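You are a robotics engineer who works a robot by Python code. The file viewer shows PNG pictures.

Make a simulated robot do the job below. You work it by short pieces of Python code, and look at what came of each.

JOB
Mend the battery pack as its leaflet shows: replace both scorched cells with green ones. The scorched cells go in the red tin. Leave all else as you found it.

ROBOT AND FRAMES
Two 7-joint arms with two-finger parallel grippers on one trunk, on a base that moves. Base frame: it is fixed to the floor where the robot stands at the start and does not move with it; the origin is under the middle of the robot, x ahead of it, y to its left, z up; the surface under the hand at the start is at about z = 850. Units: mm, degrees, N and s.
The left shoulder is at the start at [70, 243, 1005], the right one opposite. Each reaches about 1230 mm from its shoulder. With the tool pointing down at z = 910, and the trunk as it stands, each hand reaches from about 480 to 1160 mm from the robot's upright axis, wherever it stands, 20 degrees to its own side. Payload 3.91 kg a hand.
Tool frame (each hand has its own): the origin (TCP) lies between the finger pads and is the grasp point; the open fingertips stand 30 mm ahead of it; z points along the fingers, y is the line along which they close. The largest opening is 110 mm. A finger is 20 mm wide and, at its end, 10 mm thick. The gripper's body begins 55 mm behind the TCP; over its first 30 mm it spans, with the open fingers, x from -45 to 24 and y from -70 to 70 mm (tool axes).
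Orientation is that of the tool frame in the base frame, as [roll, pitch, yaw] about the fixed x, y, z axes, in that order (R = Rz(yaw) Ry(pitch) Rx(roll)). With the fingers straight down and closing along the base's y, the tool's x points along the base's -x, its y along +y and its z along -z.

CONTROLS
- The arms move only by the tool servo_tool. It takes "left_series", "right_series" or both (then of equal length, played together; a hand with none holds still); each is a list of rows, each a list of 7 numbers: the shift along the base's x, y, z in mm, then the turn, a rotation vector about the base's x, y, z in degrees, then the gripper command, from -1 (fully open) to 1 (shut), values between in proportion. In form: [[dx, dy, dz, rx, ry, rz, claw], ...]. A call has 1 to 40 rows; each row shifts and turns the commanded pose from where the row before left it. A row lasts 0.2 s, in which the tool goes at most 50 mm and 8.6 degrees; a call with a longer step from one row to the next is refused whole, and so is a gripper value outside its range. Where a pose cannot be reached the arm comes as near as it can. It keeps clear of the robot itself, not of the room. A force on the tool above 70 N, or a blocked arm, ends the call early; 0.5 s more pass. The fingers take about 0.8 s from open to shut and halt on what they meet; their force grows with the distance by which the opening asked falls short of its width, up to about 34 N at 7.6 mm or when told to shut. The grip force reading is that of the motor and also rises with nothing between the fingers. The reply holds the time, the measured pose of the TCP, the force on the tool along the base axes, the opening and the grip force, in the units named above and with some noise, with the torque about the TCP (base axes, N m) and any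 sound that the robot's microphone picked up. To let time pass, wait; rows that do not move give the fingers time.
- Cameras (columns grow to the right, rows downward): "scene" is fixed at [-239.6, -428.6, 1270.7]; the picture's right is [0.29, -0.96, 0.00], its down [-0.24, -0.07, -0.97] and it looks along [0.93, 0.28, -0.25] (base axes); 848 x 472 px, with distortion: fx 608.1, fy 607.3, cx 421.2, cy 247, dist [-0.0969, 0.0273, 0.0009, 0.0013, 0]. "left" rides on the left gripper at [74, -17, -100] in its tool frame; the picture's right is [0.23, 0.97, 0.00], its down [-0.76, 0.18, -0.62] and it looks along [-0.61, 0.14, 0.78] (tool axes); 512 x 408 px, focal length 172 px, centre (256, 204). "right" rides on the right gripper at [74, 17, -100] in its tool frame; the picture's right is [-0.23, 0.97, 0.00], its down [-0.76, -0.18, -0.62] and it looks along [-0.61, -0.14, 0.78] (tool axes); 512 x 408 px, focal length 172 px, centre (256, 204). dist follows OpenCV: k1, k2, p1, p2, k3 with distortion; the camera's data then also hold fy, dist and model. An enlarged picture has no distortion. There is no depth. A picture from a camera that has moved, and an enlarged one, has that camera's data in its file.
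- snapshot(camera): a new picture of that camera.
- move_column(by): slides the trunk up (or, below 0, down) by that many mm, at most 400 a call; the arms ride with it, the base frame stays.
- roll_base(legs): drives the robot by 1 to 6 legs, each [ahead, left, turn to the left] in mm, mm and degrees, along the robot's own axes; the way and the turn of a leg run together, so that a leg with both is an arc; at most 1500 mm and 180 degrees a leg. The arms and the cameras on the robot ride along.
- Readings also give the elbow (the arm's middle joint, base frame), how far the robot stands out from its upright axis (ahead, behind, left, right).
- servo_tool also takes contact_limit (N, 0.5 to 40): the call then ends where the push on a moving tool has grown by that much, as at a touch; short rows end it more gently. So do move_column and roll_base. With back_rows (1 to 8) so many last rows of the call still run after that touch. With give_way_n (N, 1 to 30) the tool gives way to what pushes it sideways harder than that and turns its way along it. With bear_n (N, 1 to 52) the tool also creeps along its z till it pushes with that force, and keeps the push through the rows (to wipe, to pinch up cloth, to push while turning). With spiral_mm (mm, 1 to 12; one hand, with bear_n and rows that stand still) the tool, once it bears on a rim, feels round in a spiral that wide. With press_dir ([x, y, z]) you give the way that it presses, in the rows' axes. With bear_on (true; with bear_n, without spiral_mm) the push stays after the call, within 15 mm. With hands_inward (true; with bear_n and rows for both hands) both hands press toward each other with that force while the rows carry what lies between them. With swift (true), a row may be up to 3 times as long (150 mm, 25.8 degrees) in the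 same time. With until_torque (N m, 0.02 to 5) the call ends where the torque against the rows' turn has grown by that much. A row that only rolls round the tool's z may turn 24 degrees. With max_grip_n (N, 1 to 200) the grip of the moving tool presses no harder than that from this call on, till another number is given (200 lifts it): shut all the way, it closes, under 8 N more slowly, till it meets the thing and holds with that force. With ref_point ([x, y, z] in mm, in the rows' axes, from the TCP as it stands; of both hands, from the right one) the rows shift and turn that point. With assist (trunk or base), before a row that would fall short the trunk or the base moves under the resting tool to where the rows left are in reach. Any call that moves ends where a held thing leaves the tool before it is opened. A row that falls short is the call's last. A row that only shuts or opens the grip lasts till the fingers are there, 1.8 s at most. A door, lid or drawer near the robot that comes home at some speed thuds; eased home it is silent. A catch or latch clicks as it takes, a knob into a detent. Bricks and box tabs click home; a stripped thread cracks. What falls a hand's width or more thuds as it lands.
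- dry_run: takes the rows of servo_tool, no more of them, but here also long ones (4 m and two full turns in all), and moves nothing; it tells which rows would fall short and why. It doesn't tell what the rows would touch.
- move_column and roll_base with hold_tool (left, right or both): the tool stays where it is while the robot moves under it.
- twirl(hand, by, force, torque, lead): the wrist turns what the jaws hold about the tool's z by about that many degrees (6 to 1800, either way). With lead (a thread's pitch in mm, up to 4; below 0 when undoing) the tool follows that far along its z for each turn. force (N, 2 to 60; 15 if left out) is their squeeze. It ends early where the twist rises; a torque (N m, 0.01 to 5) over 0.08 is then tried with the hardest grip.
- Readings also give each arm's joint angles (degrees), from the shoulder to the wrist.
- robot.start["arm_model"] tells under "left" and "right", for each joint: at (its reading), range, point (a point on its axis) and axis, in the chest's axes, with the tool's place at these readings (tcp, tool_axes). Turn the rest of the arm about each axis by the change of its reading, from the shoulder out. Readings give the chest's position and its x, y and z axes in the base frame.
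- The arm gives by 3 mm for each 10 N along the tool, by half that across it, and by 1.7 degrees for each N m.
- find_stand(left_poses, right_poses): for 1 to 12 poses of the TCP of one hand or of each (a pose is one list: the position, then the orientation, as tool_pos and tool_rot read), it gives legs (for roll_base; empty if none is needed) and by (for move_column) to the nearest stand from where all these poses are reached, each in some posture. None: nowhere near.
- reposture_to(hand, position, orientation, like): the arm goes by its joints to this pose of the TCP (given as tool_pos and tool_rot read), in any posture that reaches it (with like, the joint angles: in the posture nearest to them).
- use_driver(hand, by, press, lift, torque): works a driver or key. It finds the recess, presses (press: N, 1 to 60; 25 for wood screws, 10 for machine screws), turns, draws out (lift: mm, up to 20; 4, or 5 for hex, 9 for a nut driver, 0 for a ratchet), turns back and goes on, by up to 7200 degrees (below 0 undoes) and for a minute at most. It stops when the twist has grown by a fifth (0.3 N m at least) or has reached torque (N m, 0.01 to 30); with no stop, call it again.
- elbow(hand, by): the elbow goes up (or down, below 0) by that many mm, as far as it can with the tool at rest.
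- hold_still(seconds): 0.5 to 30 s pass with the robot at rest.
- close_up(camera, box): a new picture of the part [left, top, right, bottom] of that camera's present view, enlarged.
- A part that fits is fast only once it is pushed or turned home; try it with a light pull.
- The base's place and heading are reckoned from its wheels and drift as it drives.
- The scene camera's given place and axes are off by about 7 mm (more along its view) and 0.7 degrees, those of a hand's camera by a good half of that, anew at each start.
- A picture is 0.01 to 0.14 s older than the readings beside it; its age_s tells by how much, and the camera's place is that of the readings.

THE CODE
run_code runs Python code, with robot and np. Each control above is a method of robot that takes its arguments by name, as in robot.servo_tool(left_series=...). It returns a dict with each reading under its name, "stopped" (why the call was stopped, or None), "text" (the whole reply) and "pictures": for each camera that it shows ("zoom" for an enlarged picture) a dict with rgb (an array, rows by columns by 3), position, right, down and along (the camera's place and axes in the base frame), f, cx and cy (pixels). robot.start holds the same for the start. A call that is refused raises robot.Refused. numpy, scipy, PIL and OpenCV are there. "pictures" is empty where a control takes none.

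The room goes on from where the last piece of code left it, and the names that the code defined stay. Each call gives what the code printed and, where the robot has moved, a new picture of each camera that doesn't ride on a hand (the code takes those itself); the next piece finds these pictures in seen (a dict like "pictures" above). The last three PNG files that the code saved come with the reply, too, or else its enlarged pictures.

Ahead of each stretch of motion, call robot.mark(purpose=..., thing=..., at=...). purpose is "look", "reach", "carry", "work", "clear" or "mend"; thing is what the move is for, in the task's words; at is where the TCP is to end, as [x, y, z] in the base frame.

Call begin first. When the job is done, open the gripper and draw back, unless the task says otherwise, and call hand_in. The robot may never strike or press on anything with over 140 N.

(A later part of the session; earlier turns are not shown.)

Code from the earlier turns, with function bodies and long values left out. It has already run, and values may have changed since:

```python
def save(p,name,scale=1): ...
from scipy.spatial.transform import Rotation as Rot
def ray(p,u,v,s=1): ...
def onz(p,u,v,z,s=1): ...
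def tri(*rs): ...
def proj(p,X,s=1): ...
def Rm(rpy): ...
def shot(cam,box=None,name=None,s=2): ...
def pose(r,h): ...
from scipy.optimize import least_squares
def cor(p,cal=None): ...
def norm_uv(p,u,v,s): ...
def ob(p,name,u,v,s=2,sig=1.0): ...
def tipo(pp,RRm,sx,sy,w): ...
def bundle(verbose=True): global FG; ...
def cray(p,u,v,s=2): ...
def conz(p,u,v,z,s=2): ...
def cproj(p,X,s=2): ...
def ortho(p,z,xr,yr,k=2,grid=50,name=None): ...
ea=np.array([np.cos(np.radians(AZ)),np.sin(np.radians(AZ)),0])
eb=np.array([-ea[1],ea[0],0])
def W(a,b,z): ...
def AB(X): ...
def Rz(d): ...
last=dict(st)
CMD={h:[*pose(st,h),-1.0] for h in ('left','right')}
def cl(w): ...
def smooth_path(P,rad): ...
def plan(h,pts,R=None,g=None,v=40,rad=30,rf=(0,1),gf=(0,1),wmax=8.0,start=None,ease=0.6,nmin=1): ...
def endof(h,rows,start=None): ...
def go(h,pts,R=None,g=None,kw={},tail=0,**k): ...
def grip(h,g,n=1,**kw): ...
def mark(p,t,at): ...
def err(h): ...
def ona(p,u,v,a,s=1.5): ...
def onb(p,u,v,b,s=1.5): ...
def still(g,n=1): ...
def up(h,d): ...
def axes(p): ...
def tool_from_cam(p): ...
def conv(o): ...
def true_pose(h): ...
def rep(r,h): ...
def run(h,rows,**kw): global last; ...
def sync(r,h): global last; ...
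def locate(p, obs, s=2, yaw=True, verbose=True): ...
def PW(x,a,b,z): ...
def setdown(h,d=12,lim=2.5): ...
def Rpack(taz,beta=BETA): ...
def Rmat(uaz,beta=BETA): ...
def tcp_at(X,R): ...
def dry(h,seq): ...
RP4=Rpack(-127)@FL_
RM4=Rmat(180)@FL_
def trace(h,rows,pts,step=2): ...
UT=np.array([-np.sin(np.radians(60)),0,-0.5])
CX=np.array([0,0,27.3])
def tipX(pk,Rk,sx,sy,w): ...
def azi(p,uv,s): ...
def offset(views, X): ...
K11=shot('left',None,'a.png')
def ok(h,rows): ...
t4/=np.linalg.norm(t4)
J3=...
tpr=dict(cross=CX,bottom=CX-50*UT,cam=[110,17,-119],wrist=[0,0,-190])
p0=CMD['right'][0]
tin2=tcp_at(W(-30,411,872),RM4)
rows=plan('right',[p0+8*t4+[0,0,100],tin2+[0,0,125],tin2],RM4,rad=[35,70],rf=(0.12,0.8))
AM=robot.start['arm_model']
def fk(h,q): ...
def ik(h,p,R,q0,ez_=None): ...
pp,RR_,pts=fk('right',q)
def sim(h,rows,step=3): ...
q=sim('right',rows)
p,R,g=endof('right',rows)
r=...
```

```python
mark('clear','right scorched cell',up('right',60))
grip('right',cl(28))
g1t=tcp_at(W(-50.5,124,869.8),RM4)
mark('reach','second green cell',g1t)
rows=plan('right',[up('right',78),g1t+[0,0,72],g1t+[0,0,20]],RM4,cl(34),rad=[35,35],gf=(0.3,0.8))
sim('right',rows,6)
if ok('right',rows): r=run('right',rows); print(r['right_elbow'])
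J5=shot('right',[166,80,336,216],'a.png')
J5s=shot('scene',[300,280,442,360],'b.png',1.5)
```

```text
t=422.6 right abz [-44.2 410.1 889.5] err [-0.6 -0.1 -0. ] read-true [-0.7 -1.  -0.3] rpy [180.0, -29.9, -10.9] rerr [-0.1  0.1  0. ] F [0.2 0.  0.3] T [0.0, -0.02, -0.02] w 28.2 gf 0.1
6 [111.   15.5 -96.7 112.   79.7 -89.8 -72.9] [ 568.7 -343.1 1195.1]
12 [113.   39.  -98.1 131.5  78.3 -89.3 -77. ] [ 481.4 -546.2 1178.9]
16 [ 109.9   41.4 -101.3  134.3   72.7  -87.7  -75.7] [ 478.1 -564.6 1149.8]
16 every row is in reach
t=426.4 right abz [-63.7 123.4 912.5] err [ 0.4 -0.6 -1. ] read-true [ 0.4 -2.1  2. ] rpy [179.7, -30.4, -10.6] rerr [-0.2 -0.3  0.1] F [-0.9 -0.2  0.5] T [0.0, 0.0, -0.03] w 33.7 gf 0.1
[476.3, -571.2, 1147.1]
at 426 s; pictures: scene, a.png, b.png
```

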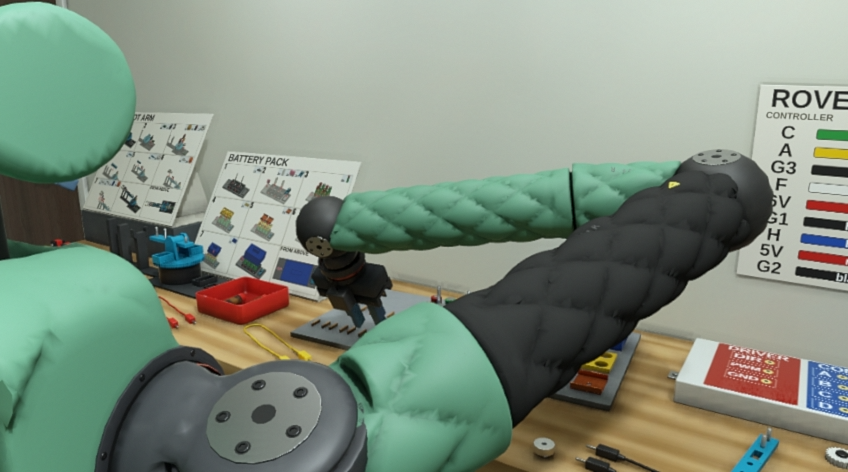

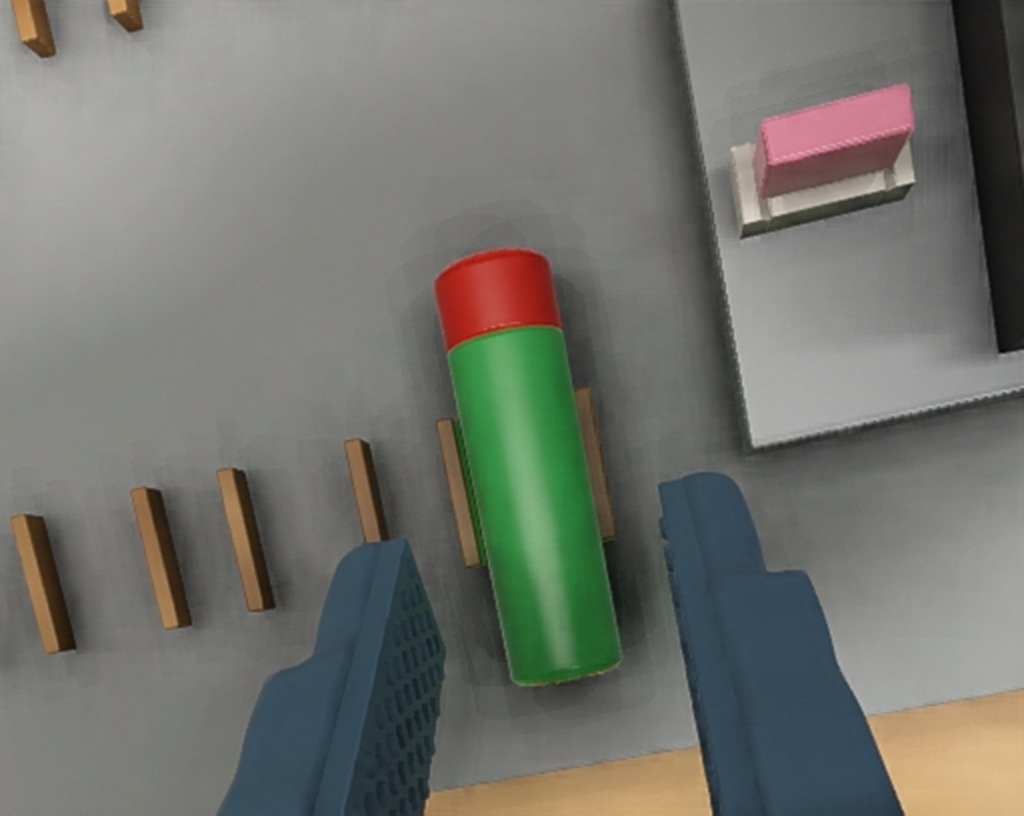

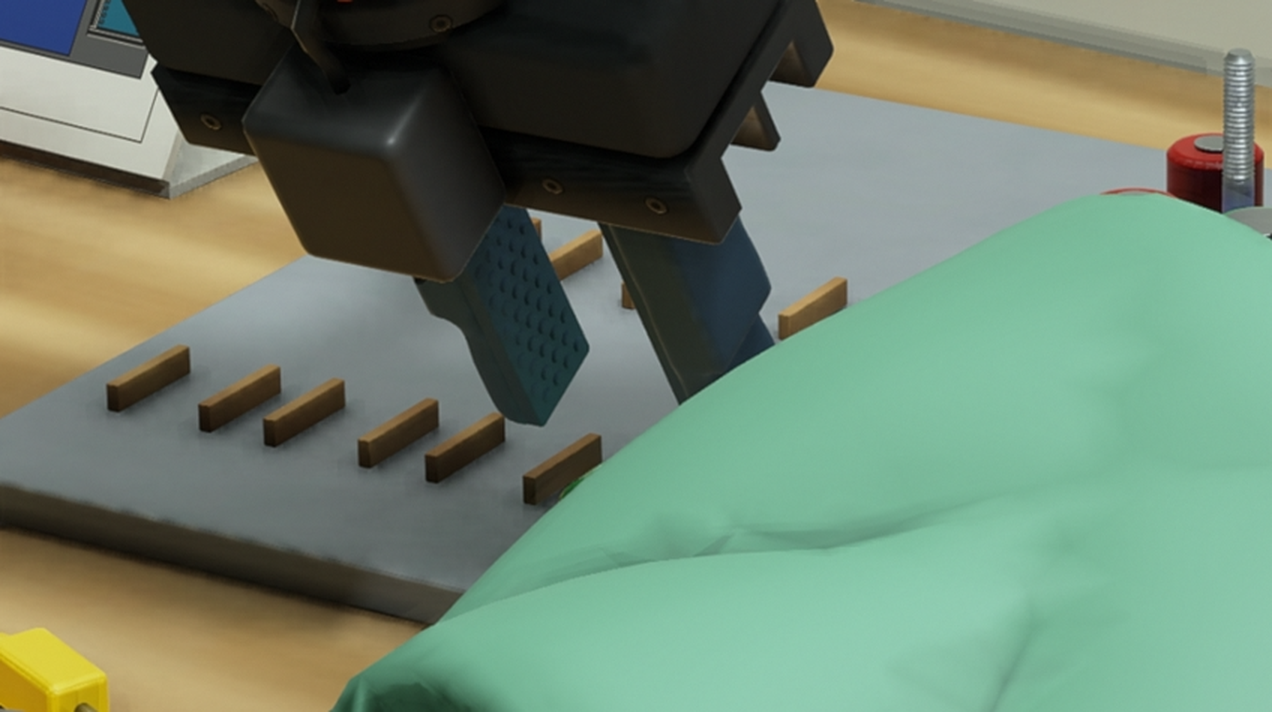

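```python
pk,Rk=tool_from_cam(J5)
pr=[cproj(J5s,tipX(pk,Rk,sx,sy,33.7),1.5) for sx,sy in((1,-1),(-1,-1))]; print(pr)
d=(np.array(pr[0])-[589,349]+np.array(pr[1])-[543,426])/2; print('px offset',d)
for nm,a_,b_ in (('rail1 near',(472,566),(528,478)),('rail1 far',(445,420),(597,434)),('rail3 near',(257,610),(363,440)),('rail3 far',(226,469),(434,399))):
    X,e=tri(cray(J5,*a_),cray(J5s,*(np.array(b_)+d),1.5)); print(nm,AB(X),e)
for z in (869,870):
    print(z,[AB(conz(J5,*uv,z)) for uv in ((435,288),(552,266),(447,352),(563,331),(510,678),(622,658))])
print('ends',AB(conz(J5,500,249,876)),AB(conz(J5,567,682,871)))
print('bFL',AB(conz(J5,752,447,867.6)))
```

```text
[array([587.4, 358.3]), array([540.6, 437.5])]
px offset [-2.  10.4]
rail1 near [-47.7 143.2 866.8] [6.7 6.7]
rail1 far [-24.6 142.5 867.8] [6.8 6.8]
rail3 near [-46.9 181.8 865.4] [6.7 6.7]
rail3 far [-23.3 181.3 865.7] [6.7 6.7]
869 [array([ -1.6, 133.8, 869. ]), array([ -2.7, 115.4, 869. ]), array([-11.3, 134. , 869. ]), array([-12.3, 115.6, 869. ]), array([-63.3, 134.5, 869. ]), array([-63.5, 116. , 869. ])]
870 [array([ -1.9, 133.7, 870. ]), array([ -3. , 115.3, 870. ]), array([-11.6, 133.8, 870. ]), array([-12.6, 115.5, 870. ]), array([-63.2, 134.4, 870. ]), array([-63.5, 116. , 870. ])]
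ends [ -0.7 122.1 876. ] [-65.5 125.3 871. ]
bFL [-35.3  90.3 867.6]
at 426 s; pictures: none, as the robot has not moved
```

```python
zs=[]
for nm,a_,b_ in (('r6 far',(353,440),(597,434)),('r5 near',(257,610),(430,457)),('r4 near',(174,628),(363,440)),('r4 far',(141,488),(434,399))):
    X,e=tri(cray(J5,*a_),cray(J5s,*(np.array(b_)+d),1.5)); print(nm,AB(X),e); zs.append(X[2])
zc=np.mean(zs)+2.6; print('axis z',zc)
u1=(conz(J5,447,352,zc)+conz(J5,563,331,zc))/2; u2=(conz(J5,510,678,zc)+conz(J5,622,658,zc))/2
print(AB(u1),AB(u2))
```

```text
r6 far [-20.3 153.2 864.2] [0.1 0.1]
r5 near [-44.  176.  863.9] [0.1 0.1]
r4 near [-44.2 191.3 864.5] [0.2 0.2]
r4 far [-20.1 191.1 864.2] [0.2 0.2]
axis z 866.8182259071617
[-11.3 125.  866.8] [-63.6 125.5 866.8]
at 426 s; pictures: none, as the robot has not moved
```

```python
RM4c=Rz(-0.4)@RM4
g1t=tcp_at(W(-51,125.3,867.5),RM4c)
r=go('right',[g1t],RM4c,v=5,ease=0.3,kw=dict(contact_limit=4))
J6=shot('right',[166,80,336,216],'a.png')
J6s=shot('scene',[300,280,442,360],'b.png',1.5)
```

```text
t=428.0 right abz [-64.8 124.1 891.1] err [-0.1 -1.3 -0. ] read-true [0.1 0.7 1.3] rpy [-179.7, -30.0, -11.3] rerr [ 0.2 -0.2 -0. ] F [-0.4 -0.2 -0.6] T [0.01, 0.0, 0.01] w 33.7 gf 0.0
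at 428 s; pictures: scene, a.png, b.png
```

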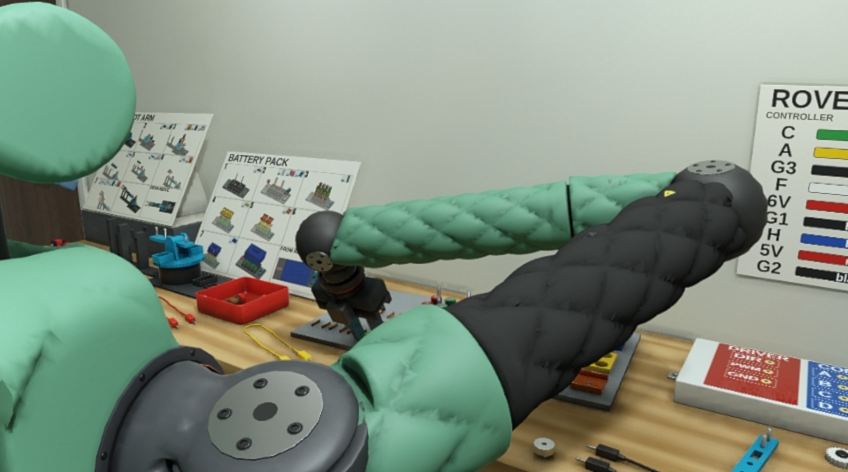

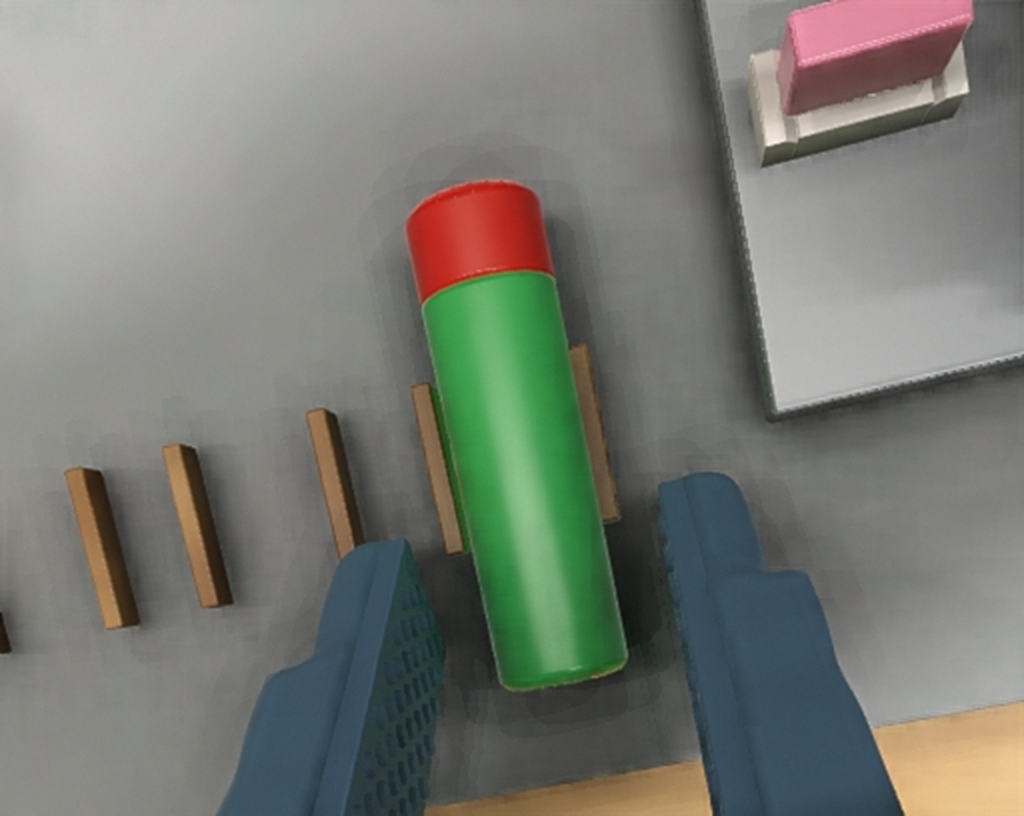

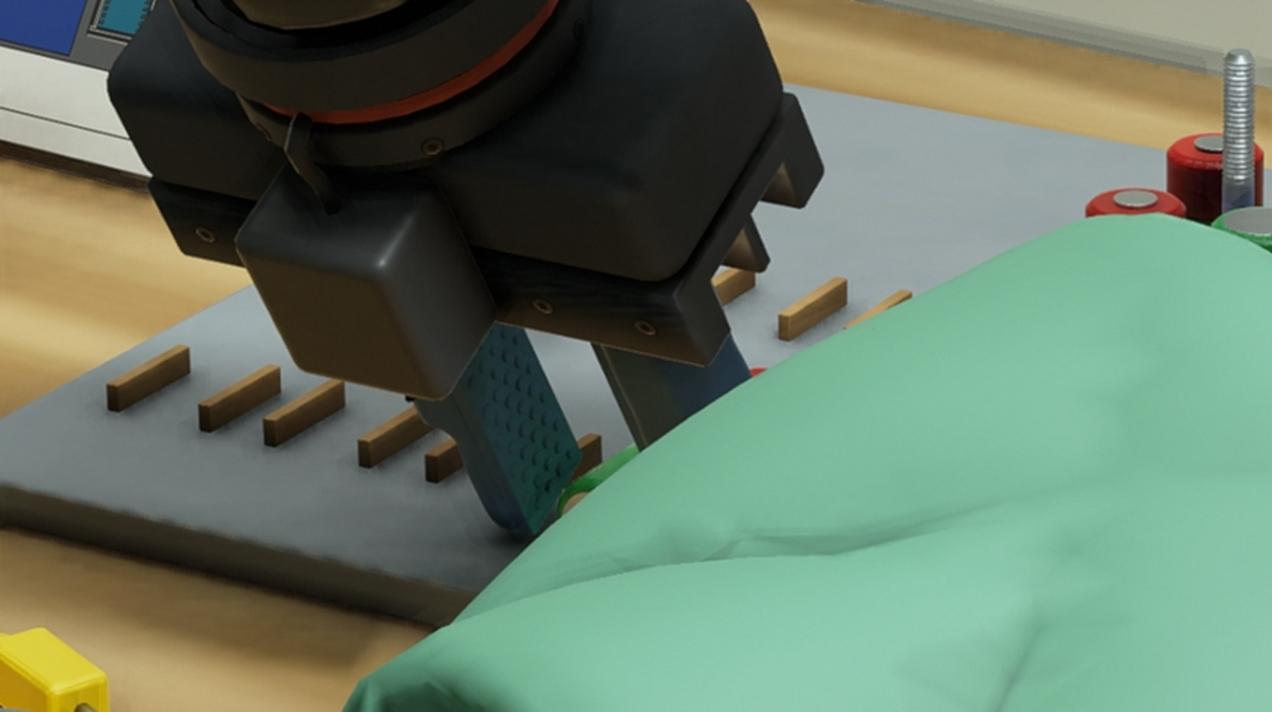

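```python
r=grip('right',1,max_grip_n=30)
J7=shot('right',[166,70,336,206],'a.png')
save(J3,'b.png',2)
hov=tcp_at(W(-17.8,-40.2,943),RP4)
rows=plan('right',[up('right',125)-10*ea,hov+14*t4+[0,0,85],hov+9*t4+[0,0,22],hov+[0,0,8],hov],RP4,rad=[60,45,10,4],rf=(0.12,0.72))
print(ok('right',rows)); trace('right',rows,tpr); sim('right',rows,5)
```

```text
t=429.3 right abz [-66.8 126.2 891. ] err [-2.   2.1 -0.2] read-true [ 1.7 -1.6 -0.3] rpy [-180.0, -29.9, -11.1] rerr [-0.2  0.1 -0. ] F [-0.1 -0.   0. ] T [-0.03, 0.01, 0.0] w 17.1 gf 29.6
39 every row is in reach
True
0 cross [-53.1 126.1 867.4] bottom [ -3.1 125.7 867.4] cam [ -31.2  109.  1049.1] wrist [-161.9  126.9 1055.5]
2 cross [-53.8 126.1 875.3] bottom [ -3.8 125.7 875.3] cam [ -31.9  109.  1057. ] wrist [-162.5  126.9 1063.4]
4 cross [-54.5 126.1 884.3] bottom [ -4.5 125.7 884.4] cam [ -32.6  109.  1066.1] wrist [-163.2  126.9 1072.5]
6 cross [-56.2 126.8 895.2] bottom [ -6.3 123.2 893.5] cam [ -29.9   96.1 1074.6] wrist [-158.8  122.  1086.7]
8 cross [-58.5 128.1 909. ] bottom [ -9.5 119.5 904. ] cam [ -27.3   75.1 1082.3] wrist [-151.8  112.9 1104.7]
10 cross [-61.1 129.8 926.6] bottom [-14.  116.1 917.1] cam [ -27.7   51.6 1089.6] wrist [-144.9  100.9 1125. ]
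12 cross [-63.7 130.6 948.1] bottom [-19.8 112.  932.9] cam [ -32.5   24.6 1095. ] wrist [-138.5   83.9 1146.7]
14 cross [-64.7 124.7 971.9] bottom [-25.9 102.3 949.8] cam [ -42.4   -8.8 1096.3] wrist [-132.8   56.7 1166.8]
16 cross [-62.6 107.4 991.7] bottom [-30.4  83.2 962.1] cam [ -56.8  -48.9 1088.3] wrist [-127.9   16.7 1178.1]
18 cross [ -57.5   81.9 1001.8] bottom [-32.7  58.6 965.2] cam [ -74.4  -88.6 1068.5] wrist [-125.   -30.  1175.4]
20 cross [ -51.1   53.9 1007.6] bottom [-33.5  33.8 965.3] cam [ -93.6 -120.7 1046.6] wrist [-125.3  -74.8 1166.3]
22 cross [ -44.4   25.5 1013.4] bottom [-33.   10.1 967.2] cam [-111.7 -144.8 1029.6] wrist [-127.9 -114.6 1157.1]
24 cross [ -37.9   -2.1 1018.8] bottom [-31.4 -12.3 970.3] cam [-126.9 -162.9 1017.9] wrist [-131.4 -148.7 1149.1]
26 cross [ -31.7  -27.8 1021.4] bottom [-28.8 -32.9 971.7] cam [-138.7 -176.7 1008.3] wrist [-135.1 -177.4 1140.3]
28 cross [ -26.2  -46.7 1011.4] bottom [-26.1 -46.9 961.4] cam [-148.5 -182.2  989.6] wrist [-139.  -197.  1120.4]
30 cross [-24.5 -49.1 992.1] bottom [-24.5 -49.1 942.1] cam [-147.4 -184.   970. ] wrist [-137.8 -199.4 1100.8]
32 cross [-23.7 -48.1 976.1] bottom [-23.7 -48.1 926.1] cam [-146.7 -183.   953.9] wrist [-137.  -198.4 1084.7]
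34 cross [-22.2 -46.  963.6] bottom [-22.2 -46.  913.6] cam [-145.1 -180.9  941.5] wrist [-135.5 -196.3 1072.2]
36 cross [-19.3 -42.1 954.8] bottom [-19.3 -42.1 904.8] cam [-142.2 -177.   932.7] wrist [-132.5 -192.4 1063.4]
38 cross [-17.8 -40.2 946.9] bottom [-17.8 -40.2 896.9] cam [-140.7 -175.1  924.8] wrist [-131.1 -190.5 1055.5]
39 cross [-17.8 -40.2 943. ] bottom [-17.8 -40.2 893. ] cam [-140.7 -175.1  920.9] wrist [-131.1 -190.5 1051.7]
5 [ 109.5   40.8 -100.5  134.2   73.4  -88.2  -73.8] [ 480.7 -563.2 1145.5]
10 [108.5  44.8 -93.9 132.7  82.1 -83.4 -58.3] [ 459.4 -592.4 1135.2]
15 [107.4  52.5 -86.5 132.4  90.4 -74.1 -35.6] [ 411.2 -644.6 1116.7]
20 [103.6  66.9 -82.7 135.3  91.7 -59.7 -11.5] [ 307.6 -721.3 1070.5]
25 [101.   78.9 -81.7 137.1  89.9 -47.9   8.3] [ 206.  -762.1 1039.9]
30 [ 97.5  84.6 -84.  138.5  83.8 -40.   19.5] [ 155.7 -773.5 1023.3]
35 [ 95.   84.4 -86.2 138.9  78.7 -37.2  21.3] [ 159.1 -773.1 1018.2]
39 [ 93.7  83.9 -87.2 138.9  75.9 -35.9  22.5] [ 164.1 -772.3 1015.9]
at 429 s; pictures: scene, a.png, b.png
```

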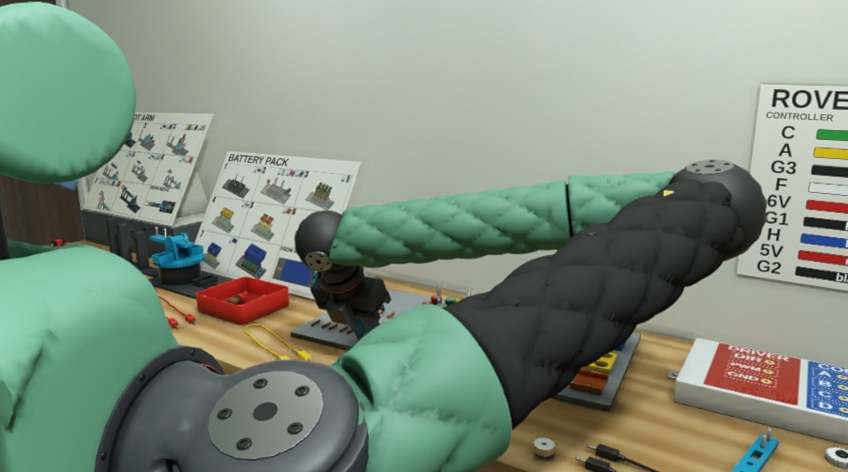

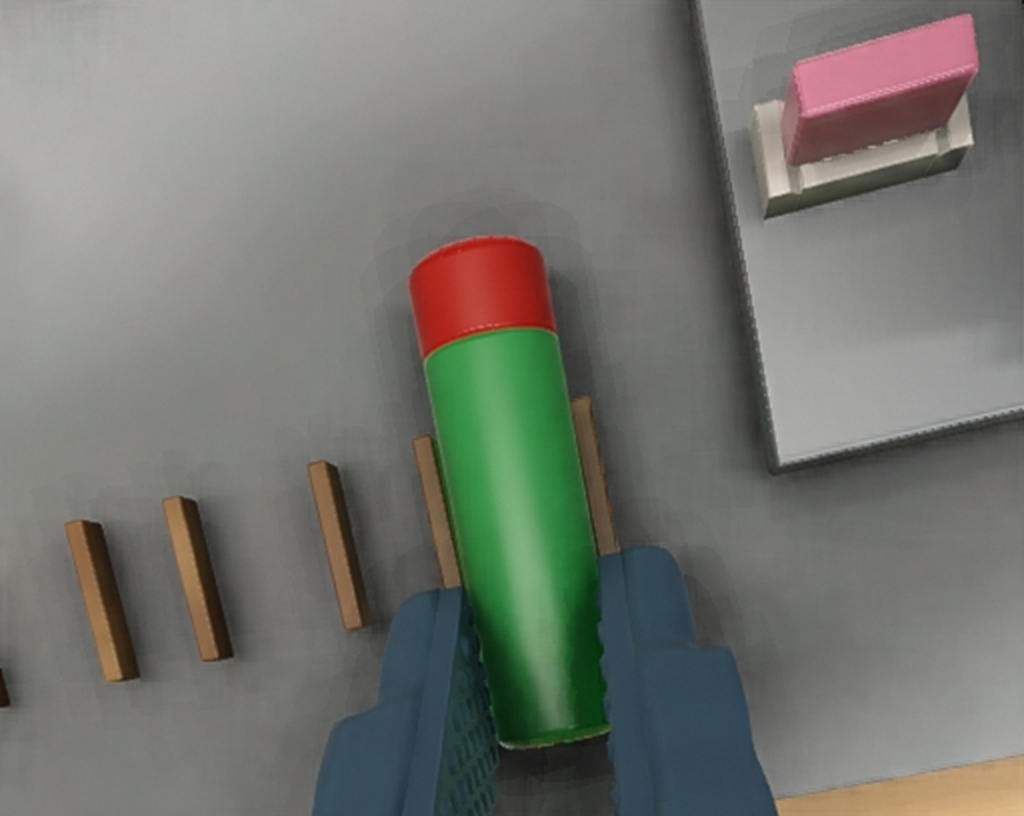

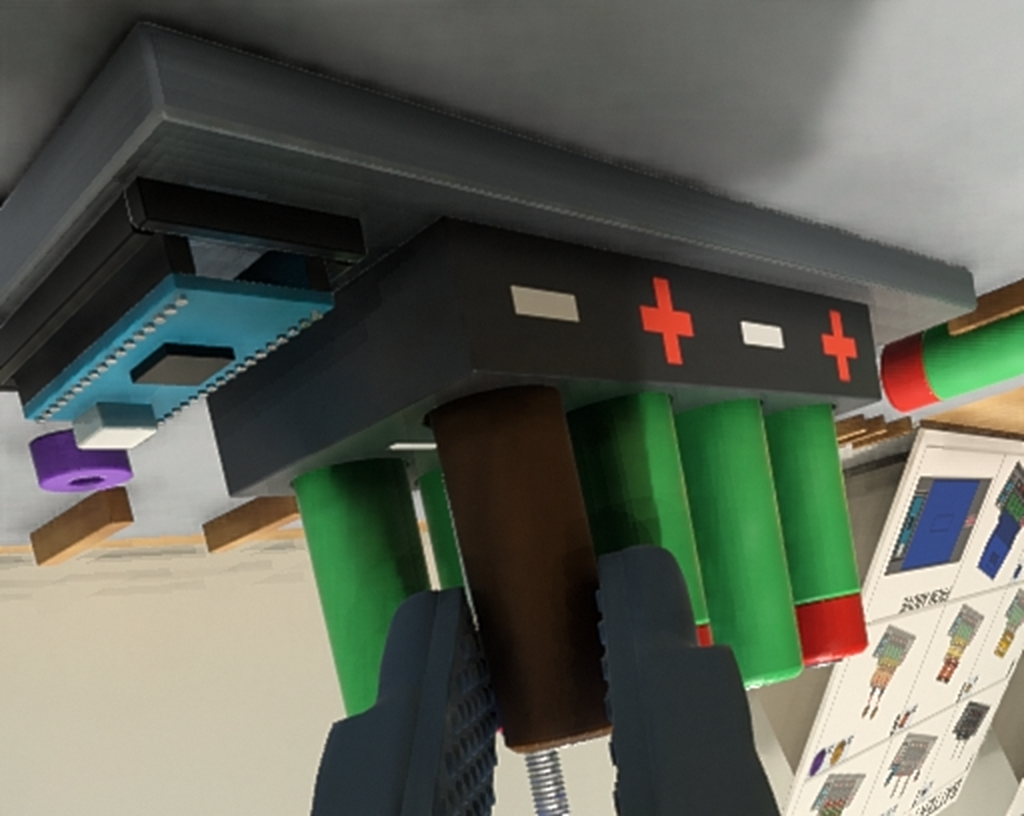

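```python
mark('carry','second green cell',tcp_at(W(-17.8,-40.2,920),RP4))
r=run('right',rows); print(r['right_elbow'],r['right_joint angles'])
J8=shot('right',[166,70,336,206],'a.png')
J8s=shot('scene',[405,275,547,355],'b.png',1.5)
q=shot('left'); uv=cproj(q,W(-17,-39,895),1); print(uv)
J8l=shot('left',[uv[0]-30,uv[1]-24,uv[0]+30,uv[1]+24],'c.png') if 30<uv[0]<480 else None
```

```text
t=437.4 right abz [-30.5 -60.5 958. ] err [ 1.5 -1.4  1.4] read-true [-1.1 -2.6 -0.6] rpy [-179.6, 60.0, -137.6] rerr [-0.1 -0.2 -0.2] F [-0.  -0.5 -1.3] T [0.01, 0.02, -0.01] w 17.1 gf 29.3
[158.3, -780.1, 1009.8] [89.0, 84.1, -81.9, 139.6, 74.9, -36.9, 23.2]
[71.7 61.8]
at 437 s; pictures: scene, a.png, b.png, c.png
```

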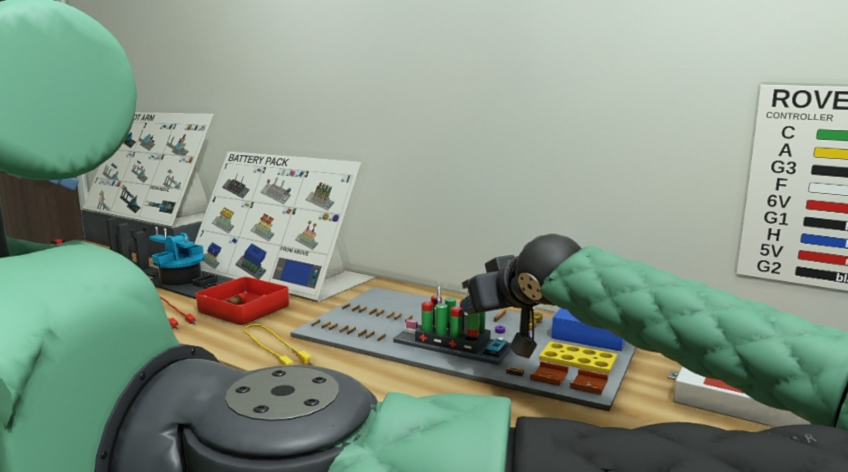

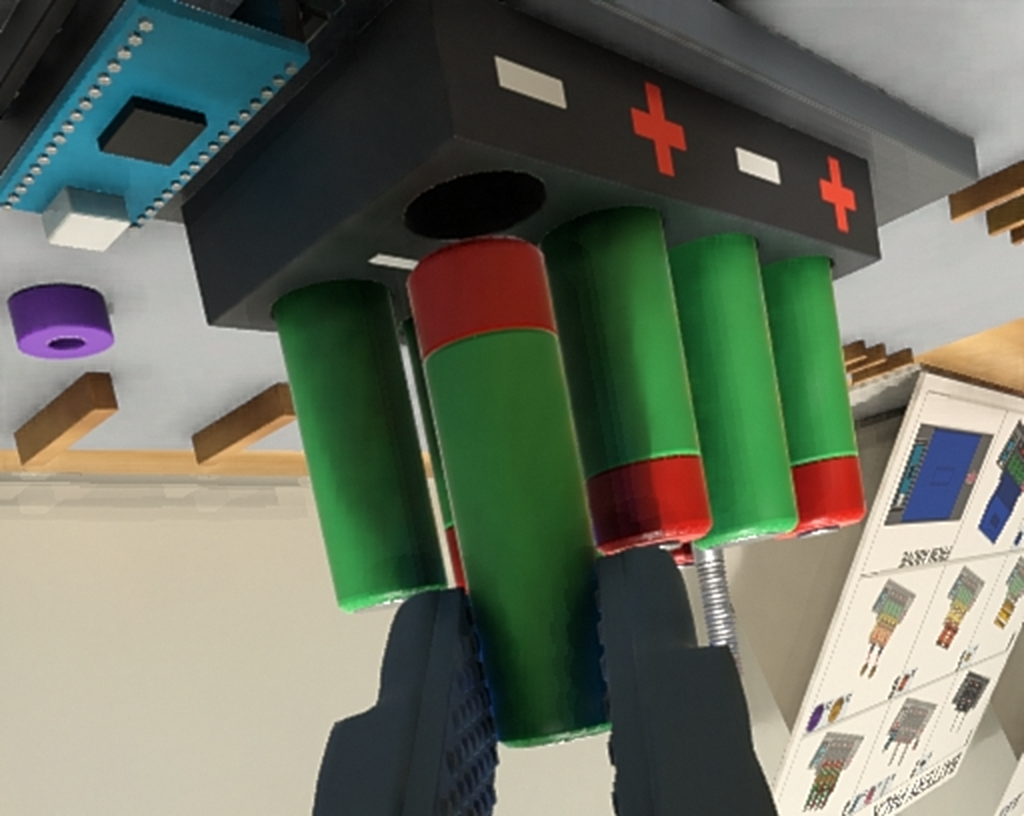

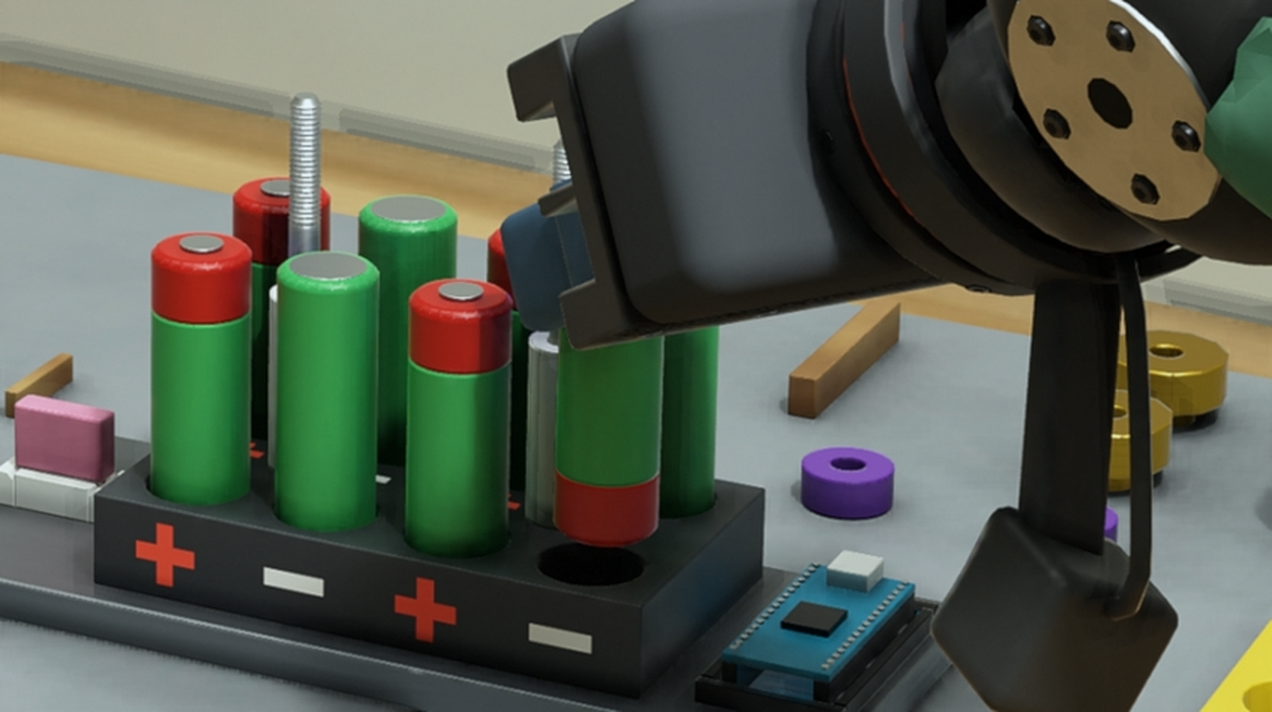

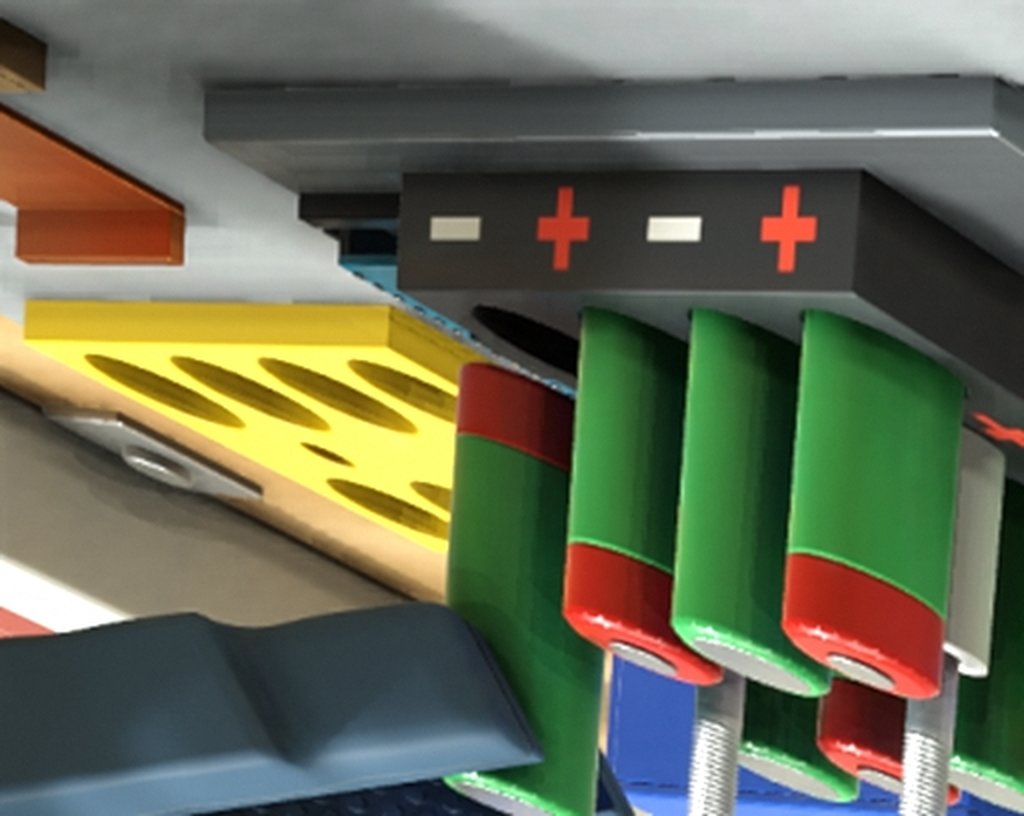

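```python
def offset(views,X,dr=0.45):
    A=[];B=[]
    for p,s,ce,ho in views:
        ac=np.mean([azi(p,u,s) for u in ce]); ah=np.mean([azi(p,u,s) for u in ho]); D=np.linalg.norm((X-cor(p)['position'])[:2]); b=(ah-ac)*D
        if len(ce)==1:   # one edge only: allow for the play
            side=np.sign(azi(p,ho[0],s)-np.arctan2(*(X-cor(p)['position'])[1::-1])); b-=side*dr
        A.append([-np.sin(ah),np.cos(ah)]); B.append(b); print(p['cam'],'lateral',round(b,2))
    d=np.linalg.lstsq(np.array(A),np.array(B),rcond=None)[0]; print('resid',np.array(A)@d-B); return np.array([*d,0])
X=W(-17,-39,886)
d=offset([(J8s,1.5,[(556,515),(659,515)],[(538,564),(644,564)]),(J8,2,[(411,290),(547,268)],[(405,217),(546,190)]),(J8l,2,[(459,385)],[(471,310)])],X)
print('shift ab',d@ea,d@eb)
d2=offset([(J8s,1.5,[(558,365),(663,365)],[(556,515),(659,515)]),(J8,2,[(466,575),(594,545)],[(411,290),(547,268)]),(J8l,2,[(447,590)],[(459,385)])],X,0)
print('bottom minus upper',d2@ea,d2@eb)
```

```text
scene lateral 2.72
right lateral 1.48
left lateral 1.33
resid [-0.2  0.2  0.1]
shift ab 0.22652373839772294 2.784719256392006
scene lateral -0.05
right lateral 0.56
left lateral 0.16
resid [ 0.3 -0.3 -0.1]
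bottom minus upper -0.0882473590183338 0.24140622366281222
at 437 s; pictures: none, as the robot has not moved
```

```python
r=go('right',[CMD['right'][0]+d+[0,0,-4]],v=3,tail=1)
J9=shot('right',[196,82,282,150],'a.png')
J9s=shot('scene',[405,275,547,355],'b.png',1.5)
J9l=shot('left',[uv[0]-30,uv[1]-24,uv[0]+30,uv[1]+24],'c.png')
```

```text
t=438.1 right abz [-29.8 -56.8 953.9] err [ 0.5  1.  -0.2] read-true [-0.9 -2.2 -0.2] rpy [-179.6, 60.1, -137.5] rerr [-0.   0.   0.1] F [-0.2  1.4 -0.9] T [-0.02, 0.03, 0.0] w 17.1 gf 29.8
at 438 s; pictures: scene, a.png, b.png, c.png
```

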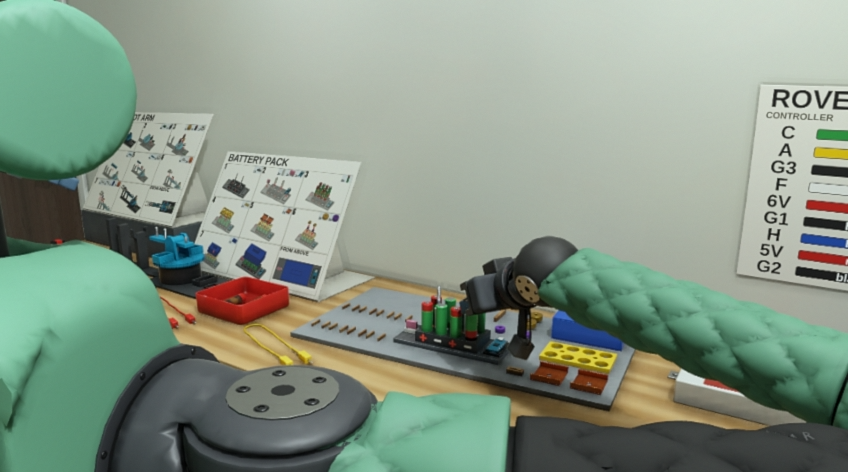

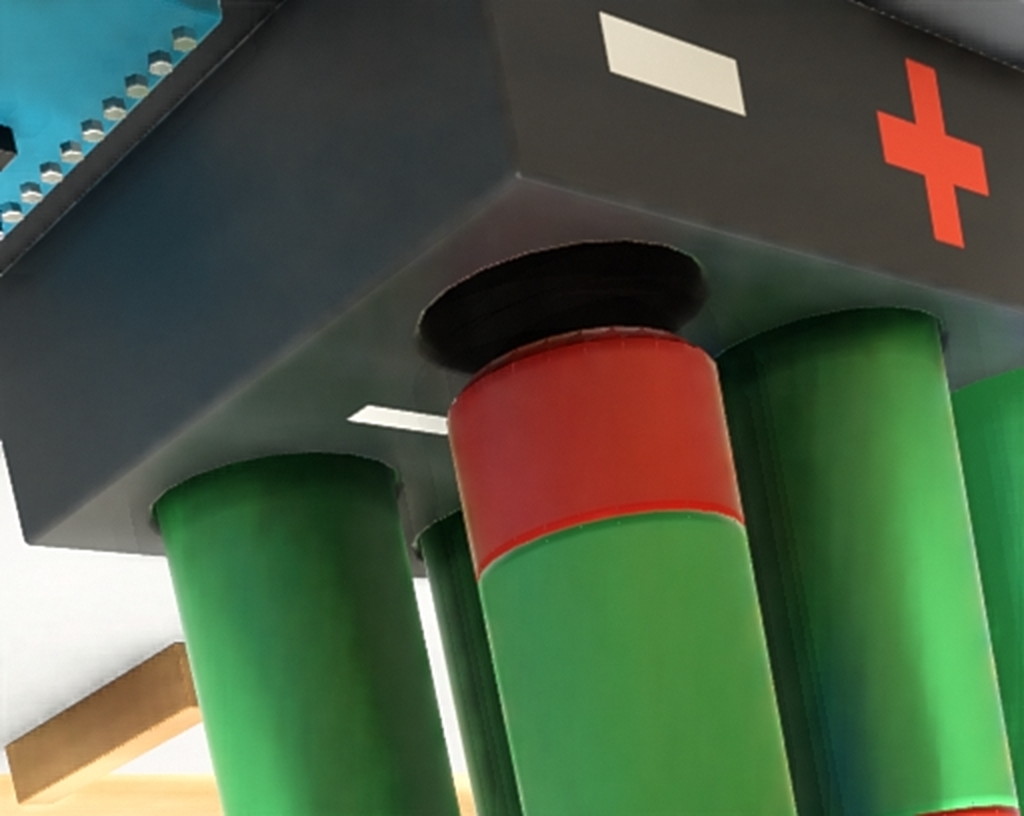

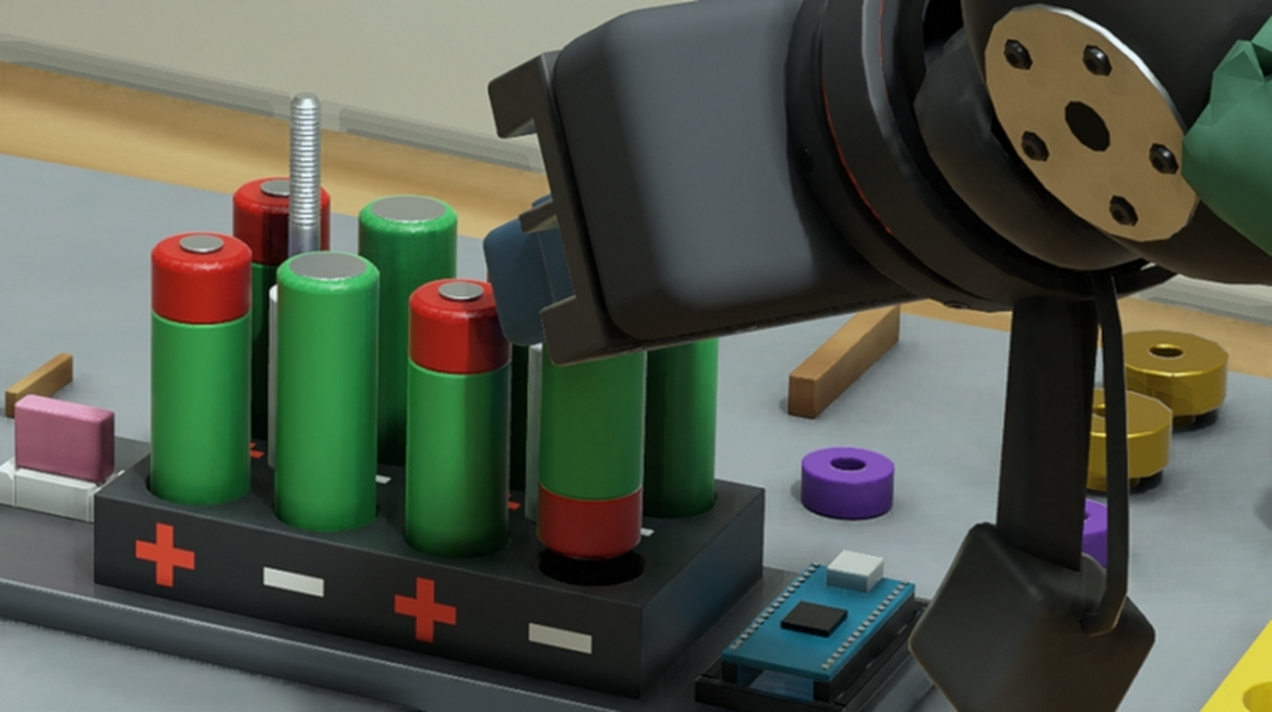

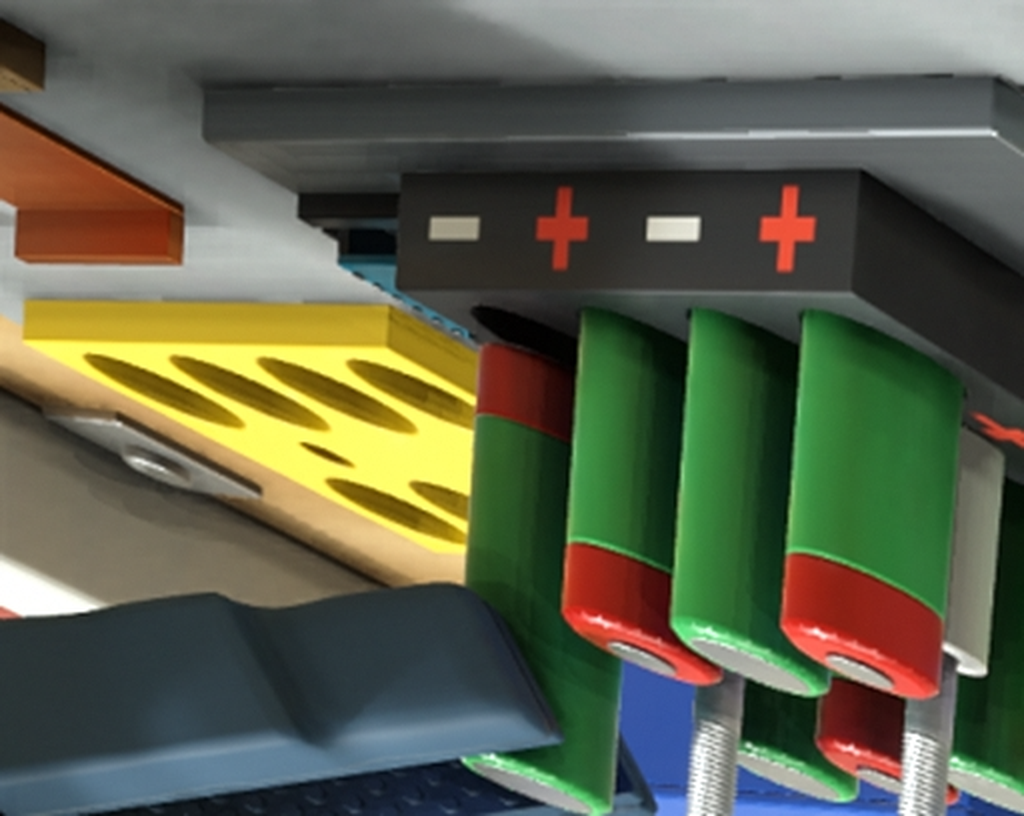

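```python
d=offset([(J9s,1.5,[(538,530),(641,530)],[(538,564),(644,564)]),(J9,2,[(448,425),(720,380)],[(416,335),(709,282)]),(J9l,2,[(479,360)],[(470,310)])],X)
print('shift ab',d@ea,d@eb)
rows=[[*map(float,0.7*d+[0,0,-1]),0,0,0,1.0]]+[[0,0,-1.5,0,0,0,1.0]]*5+[[0,0,-2.5,0,0,0,1.0]]*8
r=run('right',rows,contact_limit=4)
J10=shot('right',[166,70,336,206],'a.png')
J10l=shot('left',[uv[0]-30,uv[1]-24,uv[0]+30,uv[1]+24],'c.png')
```

```text
scene lateral -0.39
right lateral -0.2
left lateral -0.8
resid [-0.1  0.1  0. ]
shift ab -0.5051401119409531 -0.7126770516968258
t=441.2 right abz [-31.2 -57.2 932.1] err [-1.   0.   6.7] read-true [-0.  -0.8  0.2] rpy [-179.6, 60.2, -137.7] rerr [ 0.1 -0.2 -0. ] F [0.3 0.1 2.9] T [0.03, -0.03, -0.03] w 17.1 gf 30.0
    ["stopped in row 13 (right hand): the force on the tool changed by as much as was asked; the commanded pose now lies on the row's line, as far along as the tool got"]
at 441 s; pictures: scene, a.png, c.png
```

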